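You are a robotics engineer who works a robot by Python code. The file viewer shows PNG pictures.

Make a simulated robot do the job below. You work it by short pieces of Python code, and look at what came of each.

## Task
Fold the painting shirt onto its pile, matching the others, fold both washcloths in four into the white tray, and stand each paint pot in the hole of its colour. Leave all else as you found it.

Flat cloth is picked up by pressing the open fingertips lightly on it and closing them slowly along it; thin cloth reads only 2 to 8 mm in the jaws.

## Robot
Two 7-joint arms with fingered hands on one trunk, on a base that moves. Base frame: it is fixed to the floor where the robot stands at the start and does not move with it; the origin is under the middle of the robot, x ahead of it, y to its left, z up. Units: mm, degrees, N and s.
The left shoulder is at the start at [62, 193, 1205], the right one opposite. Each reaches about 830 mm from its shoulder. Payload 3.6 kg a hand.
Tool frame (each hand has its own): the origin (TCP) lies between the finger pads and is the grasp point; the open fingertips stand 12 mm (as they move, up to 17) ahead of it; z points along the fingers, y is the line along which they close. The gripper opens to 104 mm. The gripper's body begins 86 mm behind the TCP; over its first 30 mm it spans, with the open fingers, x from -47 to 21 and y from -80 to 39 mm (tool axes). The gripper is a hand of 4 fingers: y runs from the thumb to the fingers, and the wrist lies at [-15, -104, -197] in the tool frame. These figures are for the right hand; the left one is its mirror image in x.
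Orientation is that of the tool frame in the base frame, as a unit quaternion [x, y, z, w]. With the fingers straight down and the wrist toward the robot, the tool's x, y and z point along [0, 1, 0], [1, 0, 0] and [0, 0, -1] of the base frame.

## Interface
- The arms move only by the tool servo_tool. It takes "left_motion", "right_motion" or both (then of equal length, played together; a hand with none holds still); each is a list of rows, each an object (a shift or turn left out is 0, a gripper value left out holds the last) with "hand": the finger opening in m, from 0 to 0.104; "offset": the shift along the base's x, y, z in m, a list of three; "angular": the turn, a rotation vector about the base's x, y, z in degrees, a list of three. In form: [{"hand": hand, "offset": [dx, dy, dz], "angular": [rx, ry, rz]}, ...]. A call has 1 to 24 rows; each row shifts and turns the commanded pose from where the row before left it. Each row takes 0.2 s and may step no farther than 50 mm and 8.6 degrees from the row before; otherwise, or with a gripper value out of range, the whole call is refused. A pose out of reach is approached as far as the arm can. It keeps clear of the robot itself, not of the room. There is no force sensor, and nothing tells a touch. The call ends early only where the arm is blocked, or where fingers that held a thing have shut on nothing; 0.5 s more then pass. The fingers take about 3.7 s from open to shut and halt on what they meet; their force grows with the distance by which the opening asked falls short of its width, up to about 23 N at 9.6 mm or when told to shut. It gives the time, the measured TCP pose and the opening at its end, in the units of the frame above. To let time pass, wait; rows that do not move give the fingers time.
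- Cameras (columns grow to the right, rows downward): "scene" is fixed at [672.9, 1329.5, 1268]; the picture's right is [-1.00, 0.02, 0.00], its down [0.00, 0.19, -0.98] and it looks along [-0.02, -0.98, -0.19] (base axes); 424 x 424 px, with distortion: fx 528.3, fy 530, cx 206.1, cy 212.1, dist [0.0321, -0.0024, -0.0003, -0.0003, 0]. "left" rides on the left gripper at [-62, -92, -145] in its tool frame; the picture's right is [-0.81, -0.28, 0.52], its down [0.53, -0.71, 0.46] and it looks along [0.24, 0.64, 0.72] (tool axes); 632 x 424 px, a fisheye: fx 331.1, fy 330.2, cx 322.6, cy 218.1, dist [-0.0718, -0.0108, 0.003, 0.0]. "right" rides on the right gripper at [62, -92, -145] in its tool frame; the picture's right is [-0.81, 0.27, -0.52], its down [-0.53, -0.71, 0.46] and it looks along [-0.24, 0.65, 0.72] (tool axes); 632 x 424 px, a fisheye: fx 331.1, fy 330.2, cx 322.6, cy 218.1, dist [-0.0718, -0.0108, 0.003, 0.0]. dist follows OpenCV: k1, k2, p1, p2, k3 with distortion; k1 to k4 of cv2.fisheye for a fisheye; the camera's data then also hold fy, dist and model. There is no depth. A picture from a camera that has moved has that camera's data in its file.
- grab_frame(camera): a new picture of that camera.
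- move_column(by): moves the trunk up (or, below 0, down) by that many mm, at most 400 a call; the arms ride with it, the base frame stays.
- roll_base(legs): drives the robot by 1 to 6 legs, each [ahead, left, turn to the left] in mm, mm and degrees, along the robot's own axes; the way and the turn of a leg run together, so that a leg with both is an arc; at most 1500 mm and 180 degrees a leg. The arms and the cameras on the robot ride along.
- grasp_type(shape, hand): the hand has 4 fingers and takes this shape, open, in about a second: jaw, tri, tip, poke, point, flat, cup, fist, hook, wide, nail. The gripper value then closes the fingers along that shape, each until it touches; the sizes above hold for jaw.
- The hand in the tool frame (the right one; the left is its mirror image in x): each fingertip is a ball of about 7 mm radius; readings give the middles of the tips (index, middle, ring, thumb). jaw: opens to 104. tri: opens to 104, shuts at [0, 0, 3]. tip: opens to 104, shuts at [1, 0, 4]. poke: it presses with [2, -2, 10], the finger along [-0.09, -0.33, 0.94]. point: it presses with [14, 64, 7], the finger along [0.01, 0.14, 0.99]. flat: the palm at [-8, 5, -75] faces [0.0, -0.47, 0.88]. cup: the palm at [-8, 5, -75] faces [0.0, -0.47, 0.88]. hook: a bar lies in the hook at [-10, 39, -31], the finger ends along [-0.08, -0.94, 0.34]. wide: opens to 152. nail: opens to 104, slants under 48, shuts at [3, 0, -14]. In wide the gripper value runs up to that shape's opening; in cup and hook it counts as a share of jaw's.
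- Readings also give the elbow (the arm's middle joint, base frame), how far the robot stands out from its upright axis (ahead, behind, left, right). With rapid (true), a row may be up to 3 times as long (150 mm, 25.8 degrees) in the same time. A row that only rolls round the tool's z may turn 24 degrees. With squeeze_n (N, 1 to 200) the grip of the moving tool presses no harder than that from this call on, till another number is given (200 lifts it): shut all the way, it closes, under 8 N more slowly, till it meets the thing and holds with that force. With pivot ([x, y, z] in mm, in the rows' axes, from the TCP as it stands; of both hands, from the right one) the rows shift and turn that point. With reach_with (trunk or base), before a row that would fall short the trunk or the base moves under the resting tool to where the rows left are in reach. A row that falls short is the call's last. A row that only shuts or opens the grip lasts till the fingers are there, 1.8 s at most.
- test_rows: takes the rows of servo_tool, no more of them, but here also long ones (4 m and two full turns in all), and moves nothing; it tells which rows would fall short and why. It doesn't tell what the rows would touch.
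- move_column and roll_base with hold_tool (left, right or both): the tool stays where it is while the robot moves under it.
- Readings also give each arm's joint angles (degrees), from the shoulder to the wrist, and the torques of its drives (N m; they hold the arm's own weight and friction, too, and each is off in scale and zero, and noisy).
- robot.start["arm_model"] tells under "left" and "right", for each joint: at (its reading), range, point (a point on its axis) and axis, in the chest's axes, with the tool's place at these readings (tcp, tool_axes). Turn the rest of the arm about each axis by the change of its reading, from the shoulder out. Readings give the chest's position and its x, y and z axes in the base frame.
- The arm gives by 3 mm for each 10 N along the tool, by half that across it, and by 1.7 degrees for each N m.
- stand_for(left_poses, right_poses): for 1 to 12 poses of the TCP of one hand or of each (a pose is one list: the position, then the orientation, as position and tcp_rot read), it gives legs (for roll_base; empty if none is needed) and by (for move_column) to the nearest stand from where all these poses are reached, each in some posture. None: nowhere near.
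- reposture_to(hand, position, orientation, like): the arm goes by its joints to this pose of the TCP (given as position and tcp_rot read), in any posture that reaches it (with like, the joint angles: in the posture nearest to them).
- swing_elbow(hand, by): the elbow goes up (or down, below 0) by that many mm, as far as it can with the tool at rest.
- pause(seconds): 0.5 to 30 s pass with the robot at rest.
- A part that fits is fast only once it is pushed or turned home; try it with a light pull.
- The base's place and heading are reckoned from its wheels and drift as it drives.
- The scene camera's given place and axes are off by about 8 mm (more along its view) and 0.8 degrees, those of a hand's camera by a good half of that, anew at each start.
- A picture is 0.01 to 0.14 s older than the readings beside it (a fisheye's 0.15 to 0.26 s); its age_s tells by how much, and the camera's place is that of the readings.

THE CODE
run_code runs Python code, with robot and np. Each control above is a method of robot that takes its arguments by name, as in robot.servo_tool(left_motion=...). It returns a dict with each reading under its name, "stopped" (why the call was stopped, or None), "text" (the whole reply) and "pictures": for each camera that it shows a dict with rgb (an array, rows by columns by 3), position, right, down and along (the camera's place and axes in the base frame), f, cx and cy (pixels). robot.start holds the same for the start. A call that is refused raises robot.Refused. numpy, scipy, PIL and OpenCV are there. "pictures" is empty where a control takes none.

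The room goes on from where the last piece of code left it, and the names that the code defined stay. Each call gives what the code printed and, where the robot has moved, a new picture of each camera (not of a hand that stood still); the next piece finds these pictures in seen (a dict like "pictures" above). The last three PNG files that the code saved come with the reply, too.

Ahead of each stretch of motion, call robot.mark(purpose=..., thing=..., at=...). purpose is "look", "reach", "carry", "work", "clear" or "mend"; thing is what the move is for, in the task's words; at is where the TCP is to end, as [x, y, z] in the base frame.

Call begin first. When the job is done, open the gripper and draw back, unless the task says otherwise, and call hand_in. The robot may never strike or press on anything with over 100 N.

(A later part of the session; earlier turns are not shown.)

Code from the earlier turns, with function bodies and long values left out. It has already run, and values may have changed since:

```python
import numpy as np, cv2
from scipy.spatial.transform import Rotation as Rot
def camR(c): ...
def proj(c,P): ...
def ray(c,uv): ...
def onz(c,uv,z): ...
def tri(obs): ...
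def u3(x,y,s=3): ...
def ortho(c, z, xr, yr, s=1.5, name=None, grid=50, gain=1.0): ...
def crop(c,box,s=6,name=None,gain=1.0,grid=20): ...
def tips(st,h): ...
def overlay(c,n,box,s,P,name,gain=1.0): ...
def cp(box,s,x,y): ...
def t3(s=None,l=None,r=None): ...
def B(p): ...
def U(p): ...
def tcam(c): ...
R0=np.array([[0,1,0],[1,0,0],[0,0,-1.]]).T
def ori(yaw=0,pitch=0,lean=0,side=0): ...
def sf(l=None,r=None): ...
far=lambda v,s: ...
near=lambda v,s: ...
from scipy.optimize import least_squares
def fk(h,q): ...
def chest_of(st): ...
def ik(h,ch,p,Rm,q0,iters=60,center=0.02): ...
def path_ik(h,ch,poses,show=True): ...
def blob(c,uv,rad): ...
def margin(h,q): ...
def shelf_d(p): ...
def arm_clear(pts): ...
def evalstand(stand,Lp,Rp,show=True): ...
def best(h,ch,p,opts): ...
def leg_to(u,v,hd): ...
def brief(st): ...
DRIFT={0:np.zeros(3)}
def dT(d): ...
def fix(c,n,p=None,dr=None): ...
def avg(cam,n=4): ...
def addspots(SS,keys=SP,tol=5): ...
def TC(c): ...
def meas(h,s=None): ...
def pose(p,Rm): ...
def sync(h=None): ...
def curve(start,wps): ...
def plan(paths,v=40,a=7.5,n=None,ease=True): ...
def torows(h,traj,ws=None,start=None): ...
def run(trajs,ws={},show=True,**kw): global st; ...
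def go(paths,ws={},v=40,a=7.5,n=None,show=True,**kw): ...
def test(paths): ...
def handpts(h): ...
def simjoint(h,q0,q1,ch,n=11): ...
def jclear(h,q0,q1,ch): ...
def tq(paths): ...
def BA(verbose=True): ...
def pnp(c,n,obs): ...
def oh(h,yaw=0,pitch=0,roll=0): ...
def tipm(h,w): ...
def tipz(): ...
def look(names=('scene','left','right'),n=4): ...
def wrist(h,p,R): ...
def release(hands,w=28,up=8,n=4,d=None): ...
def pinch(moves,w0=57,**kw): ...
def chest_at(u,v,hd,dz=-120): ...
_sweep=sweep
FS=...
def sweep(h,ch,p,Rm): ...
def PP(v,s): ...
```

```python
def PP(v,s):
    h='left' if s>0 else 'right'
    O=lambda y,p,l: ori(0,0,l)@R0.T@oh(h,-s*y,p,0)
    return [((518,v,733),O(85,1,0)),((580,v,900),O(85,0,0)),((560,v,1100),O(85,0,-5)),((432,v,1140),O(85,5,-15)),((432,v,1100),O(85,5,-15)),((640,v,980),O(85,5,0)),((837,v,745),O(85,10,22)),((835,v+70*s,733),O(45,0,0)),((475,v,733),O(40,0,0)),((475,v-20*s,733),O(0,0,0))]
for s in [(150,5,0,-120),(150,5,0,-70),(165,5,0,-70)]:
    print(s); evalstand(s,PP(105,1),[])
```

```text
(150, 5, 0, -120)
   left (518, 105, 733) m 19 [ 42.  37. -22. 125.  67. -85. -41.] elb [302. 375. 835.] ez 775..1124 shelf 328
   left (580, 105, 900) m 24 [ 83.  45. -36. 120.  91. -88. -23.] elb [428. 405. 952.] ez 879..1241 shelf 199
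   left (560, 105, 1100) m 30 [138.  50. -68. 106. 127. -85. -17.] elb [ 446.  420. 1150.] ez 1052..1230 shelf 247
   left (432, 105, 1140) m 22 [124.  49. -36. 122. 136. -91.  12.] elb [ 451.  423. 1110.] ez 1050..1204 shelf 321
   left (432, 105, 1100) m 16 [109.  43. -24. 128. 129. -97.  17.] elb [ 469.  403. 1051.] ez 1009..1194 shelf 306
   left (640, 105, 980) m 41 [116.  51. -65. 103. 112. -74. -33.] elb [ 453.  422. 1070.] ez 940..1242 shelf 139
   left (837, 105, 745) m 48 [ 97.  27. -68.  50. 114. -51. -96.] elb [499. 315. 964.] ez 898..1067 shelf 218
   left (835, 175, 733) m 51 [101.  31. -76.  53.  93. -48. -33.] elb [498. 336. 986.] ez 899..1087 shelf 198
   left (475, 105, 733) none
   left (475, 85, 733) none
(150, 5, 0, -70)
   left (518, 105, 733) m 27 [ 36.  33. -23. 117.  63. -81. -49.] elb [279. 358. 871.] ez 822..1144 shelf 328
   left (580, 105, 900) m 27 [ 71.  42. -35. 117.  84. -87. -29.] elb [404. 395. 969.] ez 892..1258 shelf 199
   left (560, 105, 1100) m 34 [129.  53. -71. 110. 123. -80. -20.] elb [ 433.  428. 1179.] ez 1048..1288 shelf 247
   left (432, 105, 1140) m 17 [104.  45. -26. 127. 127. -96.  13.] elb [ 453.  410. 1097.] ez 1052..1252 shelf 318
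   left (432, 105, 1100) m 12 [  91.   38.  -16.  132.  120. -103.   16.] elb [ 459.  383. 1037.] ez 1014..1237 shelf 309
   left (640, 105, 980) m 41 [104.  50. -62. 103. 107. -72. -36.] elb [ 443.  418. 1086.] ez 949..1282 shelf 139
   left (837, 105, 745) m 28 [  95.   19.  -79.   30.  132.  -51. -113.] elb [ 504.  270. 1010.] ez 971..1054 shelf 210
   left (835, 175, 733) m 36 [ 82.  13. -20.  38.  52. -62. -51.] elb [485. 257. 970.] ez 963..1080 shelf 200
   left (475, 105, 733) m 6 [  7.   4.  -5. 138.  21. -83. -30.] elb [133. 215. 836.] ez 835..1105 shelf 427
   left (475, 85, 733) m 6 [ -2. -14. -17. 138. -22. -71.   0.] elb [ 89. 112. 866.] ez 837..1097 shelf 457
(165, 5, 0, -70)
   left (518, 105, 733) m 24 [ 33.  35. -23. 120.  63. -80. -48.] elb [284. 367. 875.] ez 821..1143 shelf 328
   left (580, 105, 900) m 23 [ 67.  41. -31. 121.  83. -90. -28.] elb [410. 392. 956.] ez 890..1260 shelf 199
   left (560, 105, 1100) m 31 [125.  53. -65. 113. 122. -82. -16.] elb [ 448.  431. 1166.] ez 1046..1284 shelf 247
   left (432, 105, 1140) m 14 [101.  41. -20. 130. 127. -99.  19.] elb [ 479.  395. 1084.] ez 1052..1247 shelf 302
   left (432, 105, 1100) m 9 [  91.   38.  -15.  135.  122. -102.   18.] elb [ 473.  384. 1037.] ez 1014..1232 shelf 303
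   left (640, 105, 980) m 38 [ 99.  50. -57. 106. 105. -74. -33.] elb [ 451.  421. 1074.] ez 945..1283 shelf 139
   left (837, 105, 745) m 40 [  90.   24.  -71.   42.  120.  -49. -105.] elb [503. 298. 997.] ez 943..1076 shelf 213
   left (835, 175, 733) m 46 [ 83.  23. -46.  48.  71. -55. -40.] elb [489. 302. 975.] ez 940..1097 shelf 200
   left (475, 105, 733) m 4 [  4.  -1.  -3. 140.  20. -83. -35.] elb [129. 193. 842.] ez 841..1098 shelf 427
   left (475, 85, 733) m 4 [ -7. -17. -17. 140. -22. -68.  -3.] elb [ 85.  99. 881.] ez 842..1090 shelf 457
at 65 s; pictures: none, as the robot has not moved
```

```python
lg=leg_to(145,8,0); print(lg)
robot.mark(purpose="mend",thing="painting shirt",at=[540,380,860])
st=robot.roll_base(legs=[lg]); st=robot.pause(seconds=0.5); brief(st)
STAND=2; DRIFT[2]=DRIFT[1].copy(); sync(); ch=chest_of(st)
V=look(n=2)
for h,s in (('left',1),('right',-1)):
    q0=st[h+'_joint angles']
    for p in [(540,8+s*170,900),(560,8+s*200,920)]:
        o=sweep(h,ch,p,oh(h,-s*75,15,0))
        q,pts=min(o,key=lambda x:np.abs(x[0]-q0)[:4].sum()-margin(h,x[0])); print(h,p,np.round(q)); simjoint(h,q0,q,ch,7)
```

```text
[-34.51726459039389, -36.81242483490104, 21.9]
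t 66.8 stopped None base [145.  10.] -0.2 chest [ 212.   10. 1096.]
left tcp [581.6 304.4 859.6] w 56.0 q [ 146.   86. -120.  138. -129.   69. -109.] elb [ 281.  512. 1091.] tq [6.73, -3.83, 6.24, 0.38]
     tips [[-5.5, 36.5, 4.2], [11.3, 36.4, 3.9], [27.8, 36.1, -0.3], [0.1, -36.9, 3.9]]
right tcp [626.2  30.9 870.5] w 56.4 q [ 135.   31. -106.  120. -122.   57. -112.] elb [ 506. -319. 1134.] tq [12.49, -0.1, 7.87, -1.05]
     tips [[5.4, 36.2, 4.1], [-10.5, 36.4, 3.6], [-28.2, 35.8, 1.3], [0.1, -37.4, 3.0]]
left (540, 178, 900) [ 149.   83. -121.  129.  125.  -42.  -49.]
0.0 [582. 304. 860.] elb [ 281.  512. 1091.] wr [ 477.  301. 1057.] shelf 220 umax 659 zmin 849
0.2 [520. 169. 885.] elb [ 283.  512. 1092.] wr [ 484.  306. 1058.] shelf 256 umax 607 zmin 812
0.3 [534. 100. 996.] elb [ 285.  511. 1093.] wr [ 490.  310. 1059.] shelf 213 umax 594 zmin 904
0.5 [ 619.  128. 1067.] elb [ 287.  511. 1094.] wr [ 497.  315. 1060.] shelf 141 umax 651 zmin 971
0.7 [ 686.  196. 1026.] elb [ 288.  510. 1095.] wr [ 503.  319. 1061.] shelf 92 umax 709 zmin 965
0.8 [655. 220. 928.] elb [ 290.  510. 1096.] wr [ 509.  324. 1062.] shelf 192 umax 693 zmin 902
1.0 [540. 178. 900.] elb [ 292.  510. 1098.] wr [ 515.  329. 1063.] shelf 223 umax 605 zmin 872
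left (560, 208, 920) [ 148.   84. -116.  122.  131.  -49.  -54.]
0.0 [582. 304. 860.] elb [ 281.  512. 1091.] wr [ 477.  301. 1057.] shelf 220 umax 659 zmin 849
0.2 [529. 170. 891.] elb [ 282.  512. 1092.] wr [ 488.  310. 1061.] shelf 247 umax 617 zmin 819
0.3 [ 558.  111. 1011.] elb [ 284.  511. 1093.] wr [ 498.  319. 1065.] shelf 204 umax 619 zmin 917
0.5 [ 653.  159. 1083.] elb [ 285.  511. 1094.] wr [ 508.  329. 1069.] shelf 115 umax 692 zmin 985
0.7 [ 717.  244. 1034.] elb [ 286.  511. 1095.] wr [ 518.  338. 1073.] shelf 65 umax 732 zmin 971
0.8 [676. 264. 935.] elb [ 288.  511. 1097.] wr [ 527.  348. 1078.] shelf 170 umax 721 zmin 905
1.0 [560. 208. 920.] elb [ 289.  510. 1098.] wr [ 535.  359. 1083.] shelf 196 umax 625 zmin 892
right (540, -162, 900) [ 133.   84. -104.  128.  124.  -44.  -48.]
0.0 [626.  31. 871.] elb [ 506. -319. 1135.] wr [ 548.  -41. 1067.] shelf 173 umax 714 zmin 859
0.2 [532.  61. 905.] elb [ 482. -361. 1128.] wr [ 559.  -88. 1070.] shelf 216 umax 631 zmin 835
0.3 [ 547.   79. 1012.] elb [ 452. -399. 1120.] wr [ 563. -136. 1071.] shelf 158 umax 630 zmin 919
0.5 [ 649.   22. 1070.] elb [ 417. -431. 1112.] wr [ 561. -183. 1070.] shelf 107 umax 675 zmin 977
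0.7 [ 718.  -87. 1021.] elb [ 377. -458. 1104.] wr [ 552. -229. 1069.] shelf 60 umax 749 zmin 957
0.8 [ 670. -164.  924.] elb [ 334. -477. 1095.] wr [ 536. -273. 1067.] shelf 186 umax 714 zmin 895
1.0 [ 540. -162.  900.] elb [ 288. -490. 1087.] wr [ 515. -313. 1063.] shelf 223 umax 605 zmin 872
right (560, -192, 920) [ 137.   84. -105.  121.  130.  -51.  -54.]
0.0 [626.  31. 871.] elb [ 506. -319. 1135.] wr [ 548.  -41. 1067.] shelf 173 umax 714 zmin 859
0.2 [542.  63. 912.] elb [ 482. -361. 1131.] wr [ 565.  -90. 1074.] shelf 204 umax 639 zmin 843
0.3 [ 574.   76. 1027.] elb [ 451. -399. 1126.] wr [ 574. -141. 1080.] shelf 146 umax 652 zmin 934
0.5 [ 688.    0. 1087.] elb [ 415. -431. 1119.] wr [ 576. -193. 1083.] shelf 75 umax 722 zmin 994
0.7 [ 754. -129. 1032.] elb [ 375. -458. 1111.] wr [ 570. -245. 1085.] shelf 27 umax 777 zmin 966
0.8 [ 694. -206.  934.] elb [ 332. -478. 1102.] wr [ 556. -295. 1085.] shelf 163 umax 734 zmin 900
1.0 [ 560. -192.  920.] elb [ 286. -490. 1091.] wr [ 535. -343. 1083.] shelf 195 umax 625 zmin 892
at 67 s; pictures: scene, right, left
```

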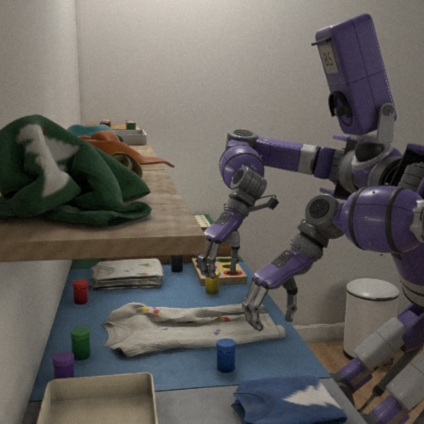

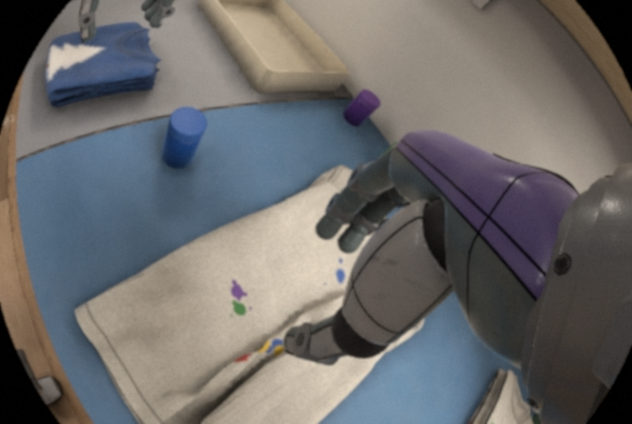

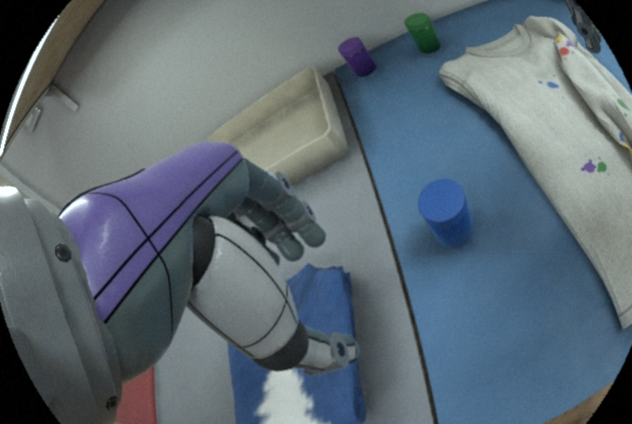

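```python
def fkw(h,q,ch):
    P,Rr,pts,_=fk(h,q); return ch[1]@P+ch[0], ch[1]@Rr, pts@ch[1].T+ch[0]
mid={}
for h,s in (('left',1),('right',-1)):
    q0=np.array(st[h+'_joint angles']); tgt=np.array([575,8+s*165,900.])
    def f(x):
        q=np.array([*x[:4],x[4],8,x[5]]); P,Rr,pts=fkw(h,q,ch)
        return np.concatenate([P-tgt,0.3*(x-np.array([125,65,-110,115,-125,-130]))])
    x=least_squares(f,[130,60,-110,120,-125,-120]).x; q=np.array([*x[:4],x[4],8,x[5]]); P,Rr,pts=fkw(h,q,ch); mid[h]=(P,Rr,q)
    print(h,np.round(q),P,'z',Rr[:,2].round(2).tolist(),'y',Rr[:,1].round(2).tolist(),'elb',pts[3],'wr',pts[5])
    o=sweep(h,ch,(535,8+s*150,860),oh(h,-s*80,15,0))
    q1,pts=min(o,key=lambda x:np.abs(x[0]-q)[:4].sum()); print(np.round(q1)); simjoint(h,q,q1,ch,7); mid[h]+=(q1,)
print(tq({h:[(mid[h][0],mid[h][1])] for h in mid}))
```

```text
left [ 124.   92. -111.  137. -122.    8. -129.] [575.8 172.5 899.6] z [0.17, -0.63, -0.76] y [0.88, -0.24, 0.4] elb [ 244.6  515.8 1074.7] wr [456.  333.  999.4]
[ 130.   79. -110.  127.  123.  -38.  -54.]
0.0 [576. 173. 900.] elb [ 245.  516. 1075.] wr [456. 333. 999.] shelf 220 umax 664 zmin 840
0.2 [589. 147. 963.] elb [ 257.  515. 1075.] wr [ 468.  330. 1002.] shelf 185 umax 666 zmin 908
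0.3 [ 640.  172. 1005.] elb [ 269.  514. 1076.] wr [ 479.  327. 1006.] shelf 170 umax 712 zmin 908
0.5 [687. 221. 984.] elb [ 281.  512. 1078.] wr [ 490.  324. 1009.] shelf 123 umax 728 zmin 894
0.7 [687. 248. 911.] elb [ 293.  510. 1080.] wr [ 502.  320. 1014.] shelf 159 umax 707 zmin 842
0.8 [625. 223. 849.] elb [ 305.  507. 1082.] wr [ 513.  315. 1018.] shelf 247 umax 674 zmin 813
1.0 [535. 158. 860.] elb [ 317.  504. 1084.] wr [ 523.  310. 1023.] shelf 248 umax 594 zmin 832
right [ 124.   93. -111.  137. -122.    8. -129.] [ 575.8 -156.5  899.6] z [0.18, 0.63, -0.76] y [0.89, 0.23, 0.4] elb [ 240.  -495.3 1074.8] wr [ 453.9 -315.4  999.4]
[ 129.   79. -109.  127.  124.  -39.  -56.]
0.0 [ 576. -157.  900.] elb [ 240. -495. 1075.] wr [ 454. -315.  999.] shelf 220 umax 663 zmin 840
0.2 [ 590. -131.  963.] elb [ 252. -495. 1075.] wr [ 466. -313. 1002.] shelf 184 umax 667 zmin 909
0.3 [ 641. -158. 1005.] elb [ 265. -493. 1076.] wr [ 477. -310. 1006.] shelf 169 umax 713 zmin 909
0.5 [ 688. -208.  983.] elb [ 277. -492. 1078.] wr [ 489. -307. 1009.] shelf 123 umax 729 zmin 894
0.7 [ 687. -236.  910.] elb [ 289. -490. 1079.] wr [ 501. -303. 1014.] shelf 160 umax 707 zmin 840
0.8 [ 625. -209.  847.] elb [ 301. -487. 1081.] wr [ 512. -299. 1018.] shelf 247 umax 674 zmin 811
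1.0 [ 535. -142.  860.] elb [ 313. -484. 1084.] wr [ 523. -294. 1023.] shelf 248 umax 594 zmin 832
['every row is in reach']
at 67 s; pictures: scene
```

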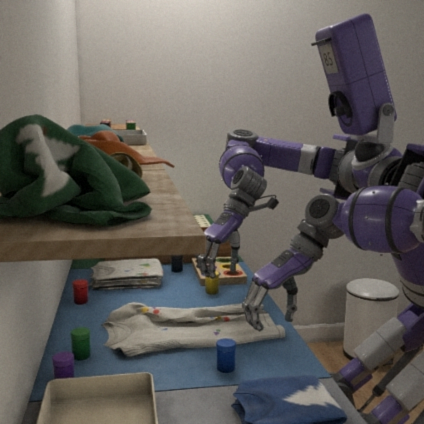

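```python
mid={}
for h,s in (('left',1),('right',-1)):
    tgt=np.array([590,8+s*120,930.])
    def f(x):
        q=np.array([*x[:4],x[4],8,x[5]]); P,Rr,pts=fkw(h,q,ch)
        return np.concatenate([P-tgt,0.3*(x-np.array([125,65,-105,115,-125,-130]))])
    x=least_squares(f,[130,60,-110,120,-125,-120]).x; q=np.array([*x[:4],x[4],8,x[5]]); P,Rr,pts=fkw(h,q,ch); mid[h]=(P,Rr,q)
    print(h,np.round(q),P,'z',Rr[:,2].round(2).tolist(),'y',Rr[:,1].round(2).tolist(),'elb',pts[3],'wr',pts[5])
print(tq({h:[(mid[h][0],mid[h][1])] for h in mid}))
robot.mark(purpose="mend",thing="painting shirt",at=pose(*mid['left'][:2])[:3])
go({h:[(mid[h][0],mid[h][1])] for h in mid},v=44,a=8)
ch=chest_of(st)
for h,s in (('left',1),('right',-1)):
    q=np.array(st[h+'_joint angles'])
    for p,pt in [((560,8+s*135,900),30),((545,8+s*140,890),22)]:
        o=sweep(h,ch,p,oh(h,-s*75,pt,0))
        q1,pts=min(o,key=lambda x:np.abs(x[0]-q)[:4].sum()); print(h,p,np.round(q1)); simjoint(h,q,q1,ch,7)
```

```text
left [ 125.   84. -106.  136. -122.    8. -129.] [590.6 127.6 929.8] z [0.16, -0.64, -0.75] y [0.8, -0.36, 0.48] elb [ 290.8  510.1 1078. ] wr [ 483.3  301.9 1020.2]
right [ 125.   85. -106.  136. -122.    8. -129.] [ 590.6 -111.6  929.8] z [0.17, 0.64, -0.75] y [0.81, 0.35, 0.48] elb [ 285.9 -490.3 1077.9] wr [ 481.2 -284.6 1020.1]
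['every row is in reach']
left err [-0.3 -0.2  0.4] 0.2 deg
right err [-0.3 -0.1  0.4] 0.3 deg
t 69.0 stopped None base [145.  10.] -0.2 chest [ 212.   10. 1096.]
left tcp [590.4 126.6 930.2] w 56.2 q [ 135.   83. -117.  136. -129.    7. -122.] elb [ 293.  509. 1085.] tq [6.66, -1.01, 6.26, 0.94]
     tips [[-5.5, 36.5, 4.2], [11.3, 36.4, 3.9], [27.8, 36.1, -0.3], [0.1, -36.9, 3.9]]
right tcp [ 590.5 -112.5  930.2] w 56.4 q [ 127.   85. -108.  136. -122.    8. -129.] elb [ 285. -491. 1079.] tq [6.92, -0.85, 6.92, 0.28]
     tips [[5.4, 36.2, 4.1], [-10.5, 36.4, 3.6], [-28.2, 35.8, 1.3], [0.1, -37.4, 3.0]]
NOTE ["left joints allow a turn about the tool's z of: [0.0, -20.0]", "right joints allow a turn about the tool's z of: [0.0, 0.0]"]
left (560, 143, 900) [ 136.   81. -118.  125.  150.  -30.  -77.]
0.0 [590. 127. 930.] elb [ 293.  510. 1084.] wr [ 483.  301. 1020.] shelf 187 umax 678 zmin 867
0.2 [594. 111. 981.] elb [ 295.  509. 1085.] wr [ 490.  305. 1020.] shelf 162 umax 669 zmin 930
0.3 [ 643.  140. 1016.] elb [ 298.  509. 1086.] wr [ 498.  310. 1019.] shelf 158 umax 716 zmin 920
0.5 [691. 194. 989.] elb [ 300.  508. 1087.] wr [ 505.  315. 1019.] shelf 113 umax 730 zmin 900
0.7 [687. 225. 916.] elb [ 303.  507. 1087.] wr [ 512.  320. 1019.] shelf 154 umax 710 zmin 849
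0.8 [627. 201. 866.] elb [ 305.  507. 1088.] wr [ 519.  325. 1019.] shelf 240 umax 679 zmin 841
1.0 [560. 143. 900.] elb [ 307.  506. 1089.] wr [ 526.  330. 1019.] shelf 213 umax 623 zmin 856
left (545, 148, 890) [ 138.   81. -117.  129.  131.  -32.  -57.]
0.0 [590. 127. 930.] elb [ 293.  510. 1084.] wr [ 483.  301. 1020.] shelf 187 umax 678 zmin 867
0.2 [591. 108. 986.] elb [ 295.  509. 1085.] wr [ 489.  303. 1022.] shelf 160 umax 666 zmin 936
0.3 [ 637.  134. 1028.] elb [ 297.  509. 1087.] wr [ 494.  306. 1024.] shelf 148 umax 711 zmin 932
0.5 [ 686.  187. 1009.] elb [ 299.  508. 1088.] wr [ 500.  309. 1026.] shelf 108 umax 728 zmin 919
0.7 [688. 222. 937.] elb [ 301.  508. 1089.] wr [ 505.  311. 1029.] shelf 137 umax 708 zmin 871
0.8 [629. 205. 876.] elb [ 303.  507. 1090.] wr [ 510.  314. 1031.] shelf 236 umax 677 zmin 847
1.0 [545. 148. 890.] elb [ 305.  507. 1091.] wr [ 515.  317. 1034.] shelf 227 umax 609 zmin 854
right (560, -127, 900) [ 125.   82. -105.  125.  147.  -32.  -74.]
0.0 [ 590. -112.  930.] elb [ 285. -491. 1079.] wr [ 481. -286. 1020.] shelf 187 umax 679 zmin 868
0.2 [597. -97. 985.] elb [ 288. -490. 1079.] wr [ 488. -290. 1019.] shelf 158 umax 672 zmin 935
0.3 [ 647. -130. 1021.] elb [ 291. -489. 1079.] wr [ 496. -295. 1019.] shelf 151 umax 720 zmin 924
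0.5 [ 694. -185.  992.] elb [ 293. -489. 1079.] wr [ 504. -299. 1019.] shelf 111 umax 734 zmin 903
0.7 [ 689. -214.  918.] elb [ 296. -488. 1079.] wr [ 511. -304. 1019.] shelf 152 umax 712 zmin 852
0.8 [ 629. -187.  867.] elb [ 299. -488. 1079.] wr [ 518. -309. 1019.] shelf 239 umax 680 zmin 842
1.0 [ 560. -127.  900.] elb [ 302. -487. 1079.] wr [ 526. -314. 1019.] shelf 213 umax 623 zmin 856
right (545, -132, 890) [ 127.   82. -105.  128.  130.  -34.  -56.]
0.0 [ 590. -112.  930.] elb [ 285. -491. 1079.] wr [ 481. -286. 1020.] shelf 187 umax 679 zmin 868
0.2 [594. -95. 990.] elb [ 287. -490. 1079.] wr [ 487. -288. 1022.] shelf 156 umax 669 zmin 941
0.3 [ 641. -124. 1032.] elb [ 290. -490. 1080.] wr [ 492. -291. 1024.] shelf 141 umax 715 zmin 936
0.5 [ 690. -178. 1011.] elb [ 292. -489. 1080.] wr [ 498. -293. 1026.] shelf 106 umax 732 zmin 921
0.7 [ 690. -211.  938.] elb [ 295. -489. 1081.] wr [ 504. -296. 1029.] shelf 136 umax 708 zmin 872
0.8 [ 630. -191.  876.] elb [ 297. -488. 1081.] wr [ 510. -298. 1031.] shelf 236 umax 677 zmin 847
1.0 [ 545. -132.  890.] elb [ 299. -488. 1082.] wr [ 515. -301. 1034.] shelf 227 umax 609 zmin 854
at 69 s; pictures: scene, right, left
```

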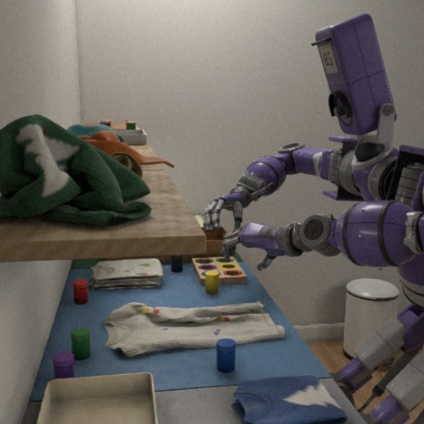

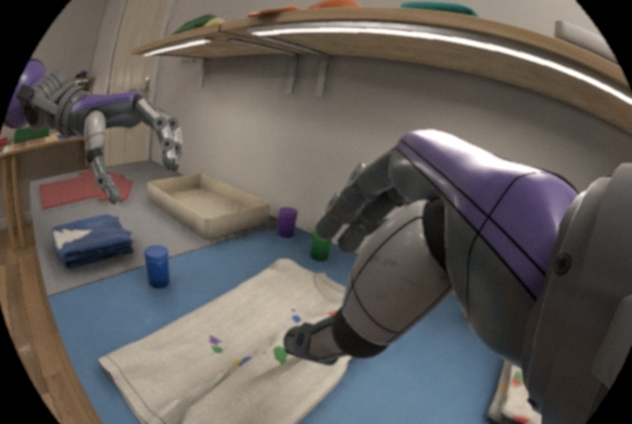

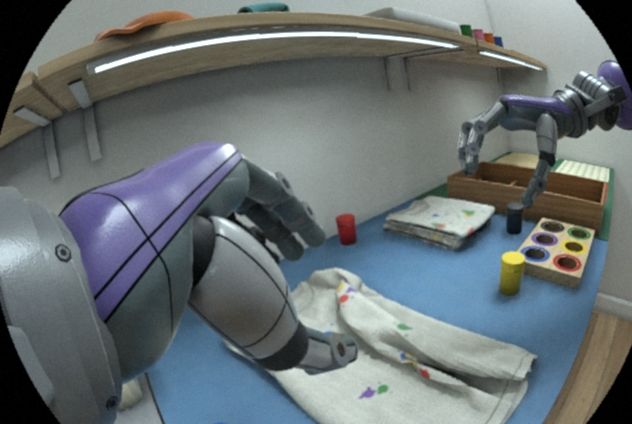

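```python
for h,s,like in (('left',1,[138,81,-117,129,131,-32,-57]),('right',-1,[127,82,-105,128,130,-34,-56])):
    ps=pose((545,8+s*140,890),oh(h,-s*75,22,0))
    robot.mark(purpose="mend",thing="painting shirt",at=ps[:3])
    st=robot.reposture_to(hand=h,position=ps[:3],orientation=ps[3:],like=like)
st=robot.pause(seconds=0.5); brief(st); sync(); V=look(n=2)
ortho(TC(V['left']),728,(400,1000),(-500,300),1.7,'b.png');
ortho(TC(V['right']),728,(400,1000),(-500,300),1.7,'c.png',gain=1.2);
```

```text
t 81.0 stopped None base [145.  10.] -0.2 chest [ 212.   10. 1096.]
left tcp [545.1 147.  889.6] w 56.2 q [ 129.   81. -107.  129.  129.  -33.  -55.] elb [ 304.  507. 1084.] tq [7.52, -0.6, 6.42, 0.68]
     tips [[-5.5, 36.5, 4.2], [11.3, 36.4, 3.9], [27.8, 36.1, -0.3], [0.1, -36.9, 3.9]]
right tcp [ 544.7 -132.8  889.8] w 56.4 q [122.  82. -99. 128. 129. -35. -56.] elb [ 298. -487. 1078.] tq [7.17, 0.22, 7.24, 0.21]
     tips [[5.4, 36.2, 4.1], [-10.5, 36.4, 3.6], [-28.2, 35.8, 1.3], [0.1, -37.4, 3.0]]
at 81 s; pictures: scene, right, left, b.png, c.png
```

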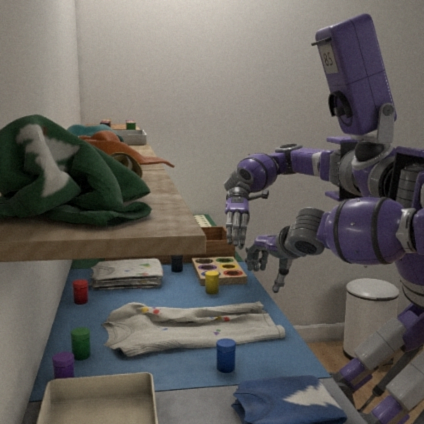

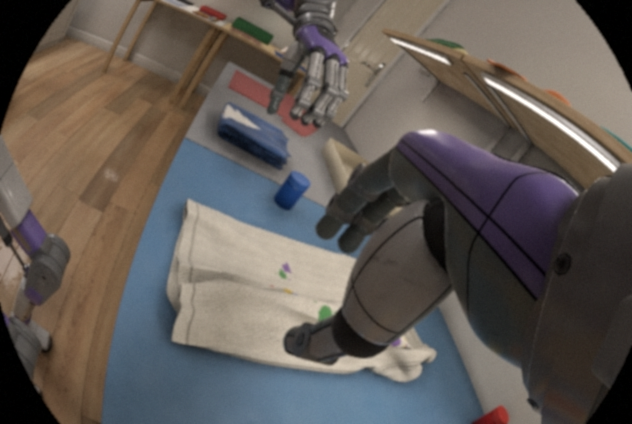

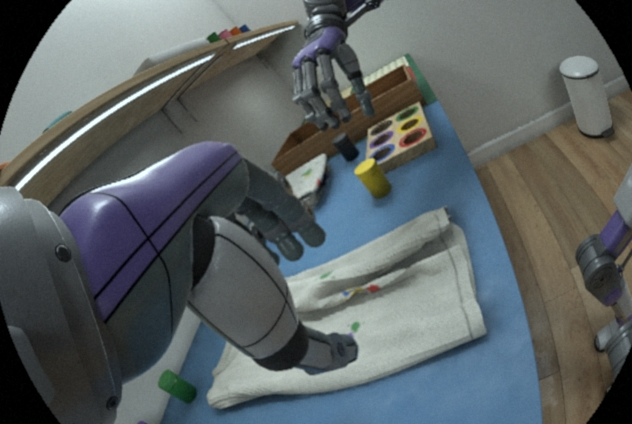

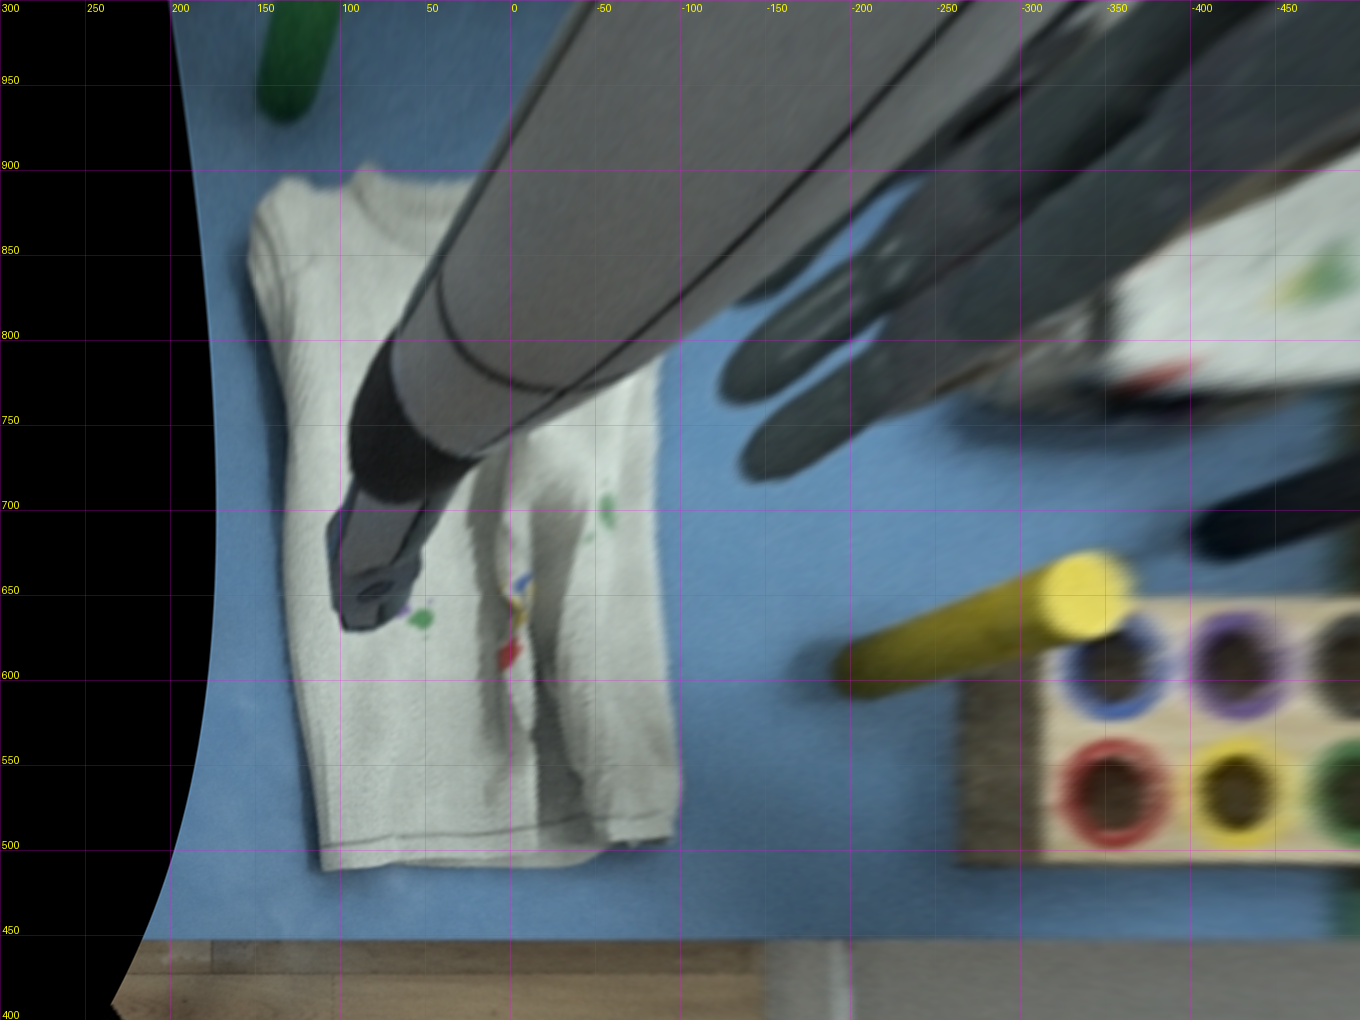

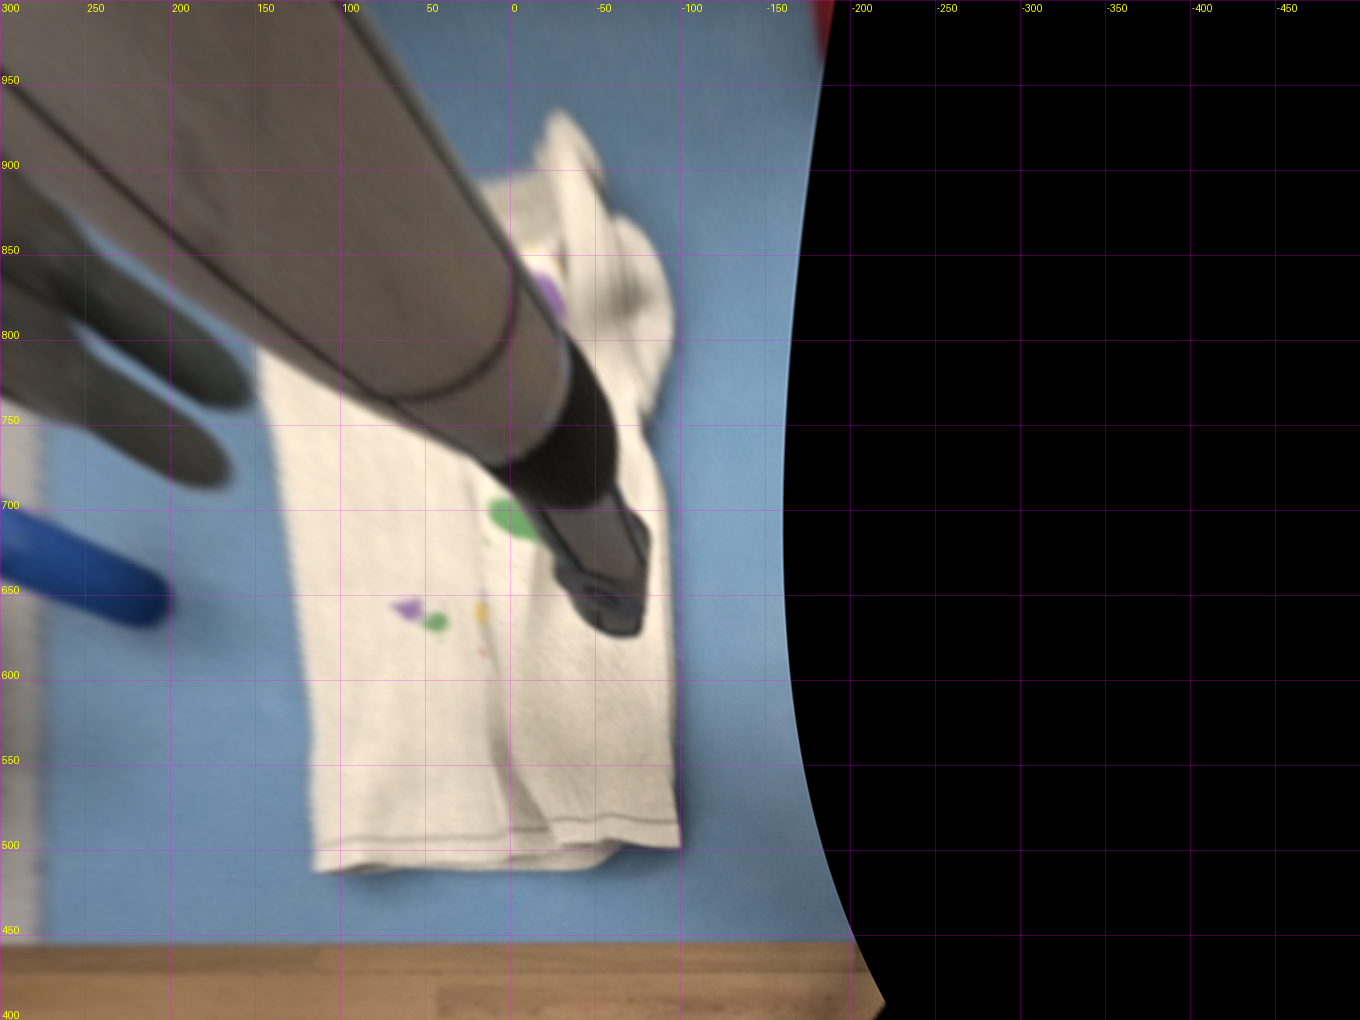

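```python
def O(h,y,p=0,l=0,r=0):
    """y: inward yaw; p: pitch; l: lean toward the wall"""
    s=1 if h=='left' else -1
    return Rot.from_euler('y',-l,degrees=True).as_matrix()@oh(h,-s*y,p,r)
oL=O('left',86,3.5); oR=O('right',86,3.5)
paths={'left':[((512,104,785),O('left',85,6)),((509,99,732),oL)],'right':[((523,-88,785),O('right',85,6)),((521,-83,732),oR)]}
print(tq(paths))
robot.mark(purpose="reach",thing="painting shirt",at=pose((509,99,732),oL)[:3])
tr=plan(paths,v=20); run(tr,{'left':47,'right':47}); tipz()
```

```text
['every row is in reach']
left err [-0.1 -0.3  1.7] 0.3 deg
right err [0.5 0.6 1.9] 0.1 deg
t 83.6 stopped None base [145.  10.] -0.2 chest [ 212.   10. 1096.]
left tcp [509.   97.9 733.7] w 47.1 q [ 121.   57. -121.  125.   87.  -26.  -26.] elb [ 420.  451. 1061.] tq [9.84, 0.41, 5.11, 1.44]
     tips [[-5.6, 30.6, 4.2], [10.8, 31.1, 4.0], [28.6, 31.7, 0.2], [0.3, -30.8, 3.6]]
right tcp [521.7 -83.3 733.9] w 47.3 q [ 115.   58. -114.  122.   91.  -30.  -33.] elb [ 411. -434. 1047.] tq [8.87, 0.43, 5.1, 0.73]
     tips [[6.6, 31.6, 4.2], [-11.5, 31.3, 4.0], [-28.2, 30.8, 1.7], [-0.2, -30.6, 2.4]]
NOTE ["left joints allow a turn about the tool's z of: [230.0, 0.0]", "right joints allow a turn about the tool's z of: [0.0, -210.0]"]
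left [731.3 731.5 735.3 728.3] [9.84, 0.41, 5.11, 1.44, 0.21, 0.43, -0.11]
right [731.7 731.9 734.1 729.6] [8.87, 0.43, 5.1, 0.73, -0.17, 0.25, -0.19]
at 84 s; pictures: scene, right, left
```

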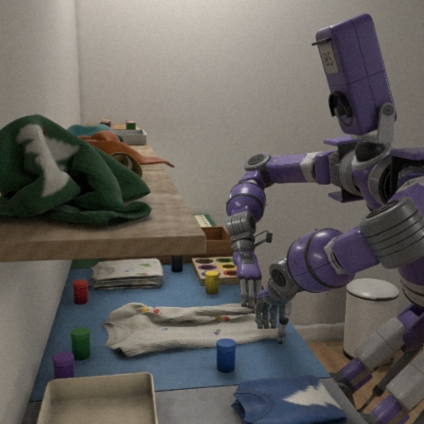

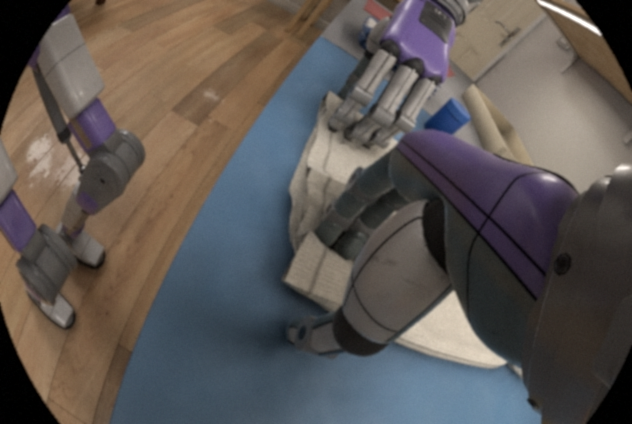

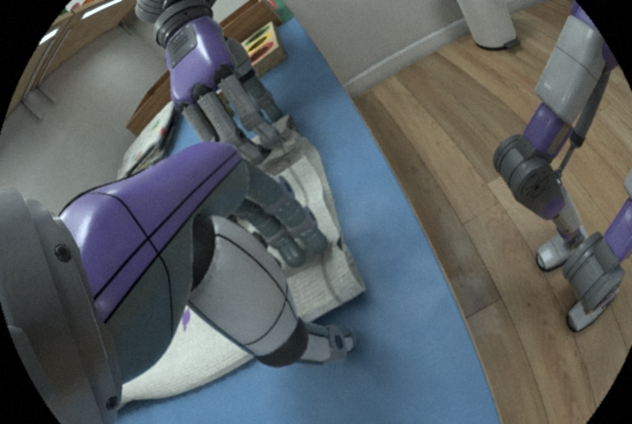

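```python
robot.mark(purpose="work",thing="painting shirt",at=pose((509,85,732),oL)[:3])
pinch({'left':(0,-14,-0.5),'right':(0,14,-0.5)},w0=47); tipz()
```

```text
left err [-1.  -0.1  1.1] 0.2 deg
right err [0.9 0.4 1.2] 0.1 deg
t 86.4 stopped None base [145.  10.] -0.2 chest [ 212.   10. 1096.]
left tcp [508.1  84.1 732.6] w 10.1 q [ 120.   55. -121.  125.   83.  -25.  -21.] elb [ 428.  442. 1057.] tq [9.88, 0.81, 5.06, 1.57]
     tips [[-5.4, 12.3, 2.9], [11.3, 9.9, 2.0], [28.3, 7.3, -0.3], [-2.9, -1.5, -0.6]]
right tcp [522.  -69.5 732.7] w 8.7 q [ 115.   56. -114.  122.   88.  -29.  -29.] elb [ 420. -426. 1044.] tq [8.9, 0.28, 5.65, 0.83]
     tips [[6.5, 12.6, 4.9], [-11.1, 10.0, 2.5], [-26.0, 6.9, 0.8], [1.8, -2.8, -0.7]]
NOTE ["left joints allow a turn about the tool's z of: [0.0, 0.0]", "right joints allow a turn about the tool's z of: [0.0, -220.0]"]
left [730.5 731.2 733.3 733.1] [9.88, 0.81, 5.06, 1.57, 0.16, 0.48, -0.07]
right [728.6 730.8 732.3 733.2] [8.9, 0.28, 5.65, 0.83, 0.05, 0.33, -0.25]
at 86 s; pictures: scene, right, left
```

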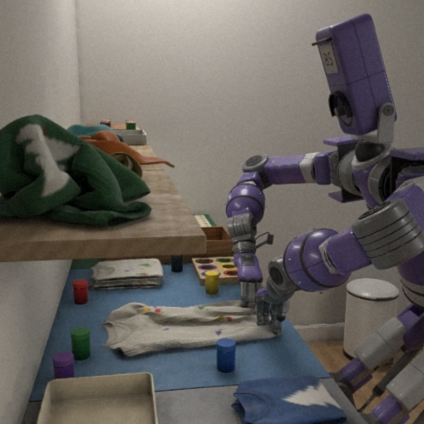

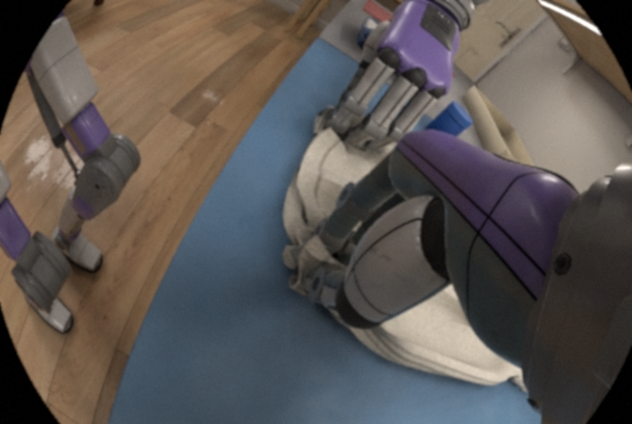

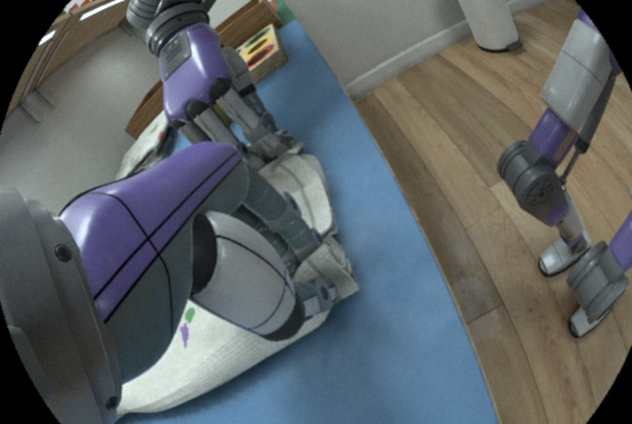

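```python
def both(lst,c=15):
    """lst: (u,half,z,(y,p,l))"""
    return {h:[((u,c+s*hf,z),O(h,*o)) for u,hf,z,o in lst] for h,s in (('left',1),('right',-1))}
up=[(535,79,810,(86,6,0)),(560,82,950,(86,10,-4)),(520,84,1090,(86,12,-8)),(436,84,1150,(86,12,-14))]
dn=[(436,84,1108,(86,12,-14)),(560,84,1040,(86,12,-6)),(720,84,880,(86,12,8)),(836,84,748,(86,12,22))]
print(tq(both(up+dn)))
robot.mark(purpose="work",thing="painting shirt",at=pose((436,99,1150),oL)[:3])
go(both(up),v=30)
st=robot.pause(seconds=0.5); V=look(n=1)
crop(V['scene'],(120,100,400,400),4,'a.png',gain=1.4);
```

```text
['every row is in reach']
left err [-1.   0.2  0.1] 0.4 deg
right err [ 0.6 -0.3 -0.3] 0.3 deg
t 90.4 stopped None base [145.  10.] -0.2 chest [ 212.   10. 1095.]
left tcp [ 435.1   98.4 1150.1] w 3.2 q [147.  62. -67. 122. 146. -74.  -6.] elb [ 380.  467. 1161.] tq [8.04, -2.59, 4.67, -3.56]
     tips [[-10.7, 11.0, 4.5], [11.1, 7.6, 3.1], [27.6, 3.9, 1.0], [-2.6, -1.8, 0.1]]
right tcp [ 436.8  -70.2 1149.7] w 2.9 q [149.  61. -70. 122. 146. -72.  -6.] elb [ 383. -442. 1168.] tq [7.7, -3.49, 5.38, -3.61]
     tips [[12.6, 11.3, 5.0], [-12.2, 10.4, 3.3], [-27.8, 3.3, -0.2], [4.5, -3.2, 1.2]]
NOTE ["left joints allow a turn about the tool's z of: [100.0, -70.0]", "right joints allow a turn about the tool's z of: [70.0, -100.0]"]
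at 92 s; pictures: scene, right, left, a.png
```

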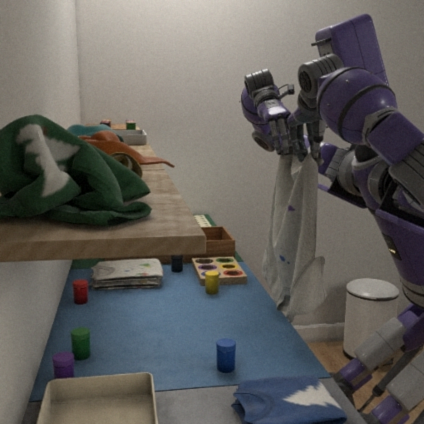

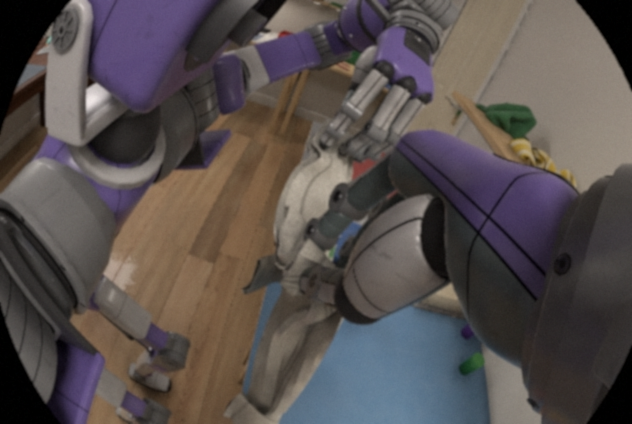

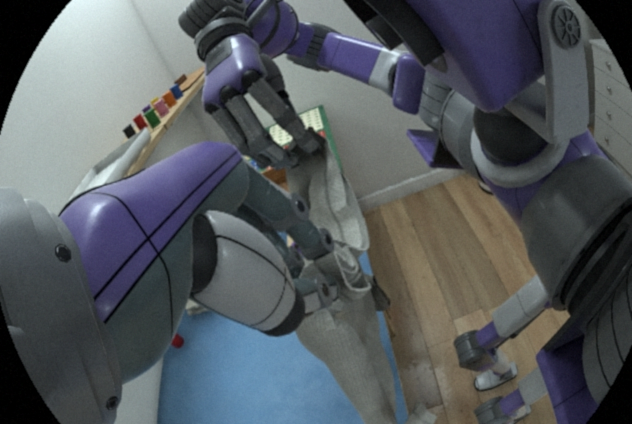

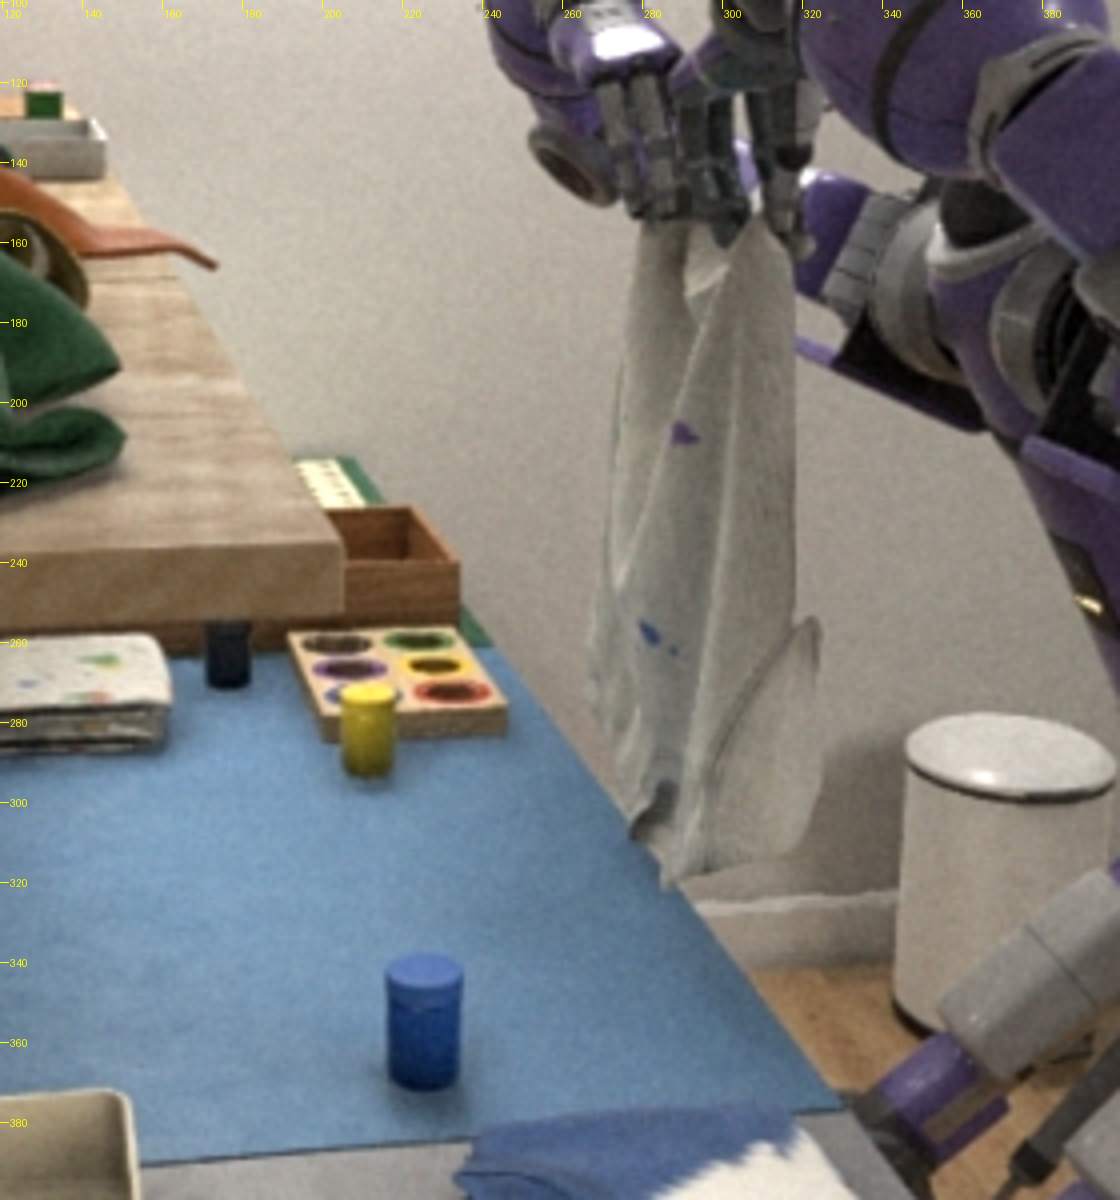

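```python
dn=[(428,84,1115,(86,12,-14)),(540,86,1045,(86,12,-6)),(700,90,890,(86,12,8)),(836,94,748,(86,12,22))]
robot.mark(purpose="work",thing="painting shirt",at=pose((836,109,748),oL)[:3])
go(both(dn),v=34)
st=robot.pause(seconds=0.5); V=look(n=1)
crop(V['scene'],(60,220,340,400),5,'a.png',gain=1.4);
```

```text
left err [-0.7  0.4  0.4] 0.3 deg
right err [ 1.   0.2 -0. ] 0.3 deg
t 96.8 stopped None base [145.  10.] -0.2 chest [ 212.   10. 1096.]
left tcp [835.4 108.7 748.4] w 3.2 q [  99.   26.  -71.   45.  121.  -52. -102.] elb [499. 313. 970.] tq [17.95, 2.33, 4.91, 2.37]
     tips [[-10.7, 11.0, 4.5], [11.1, 7.6, 3.1], [27.6, 3.9, 1.0], [-2.6, -1.8, 0.1]]
right tcp [837.2 -79.5 748. ] w 2.9 q [ 100.   25.  -74.   44.  124.  -51. -102.] elb [ 502. -288.  974.] tq [16.28, 1.07, 5.67, 1.2]
     tips [[12.6, 11.3, 5.0], [-11.3, 10.7, 5.0], [-27.8, 3.3, -0.2], [4.5, -3.2, 1.2]]
NOTE ["left joints allow a turn about the tool's z of: [20.0, -40.0]", "right joints allow a turn about the tool's z of: [40.0, -10.0]"]
at 97 s; pictures: scene, right, left, a.png
```

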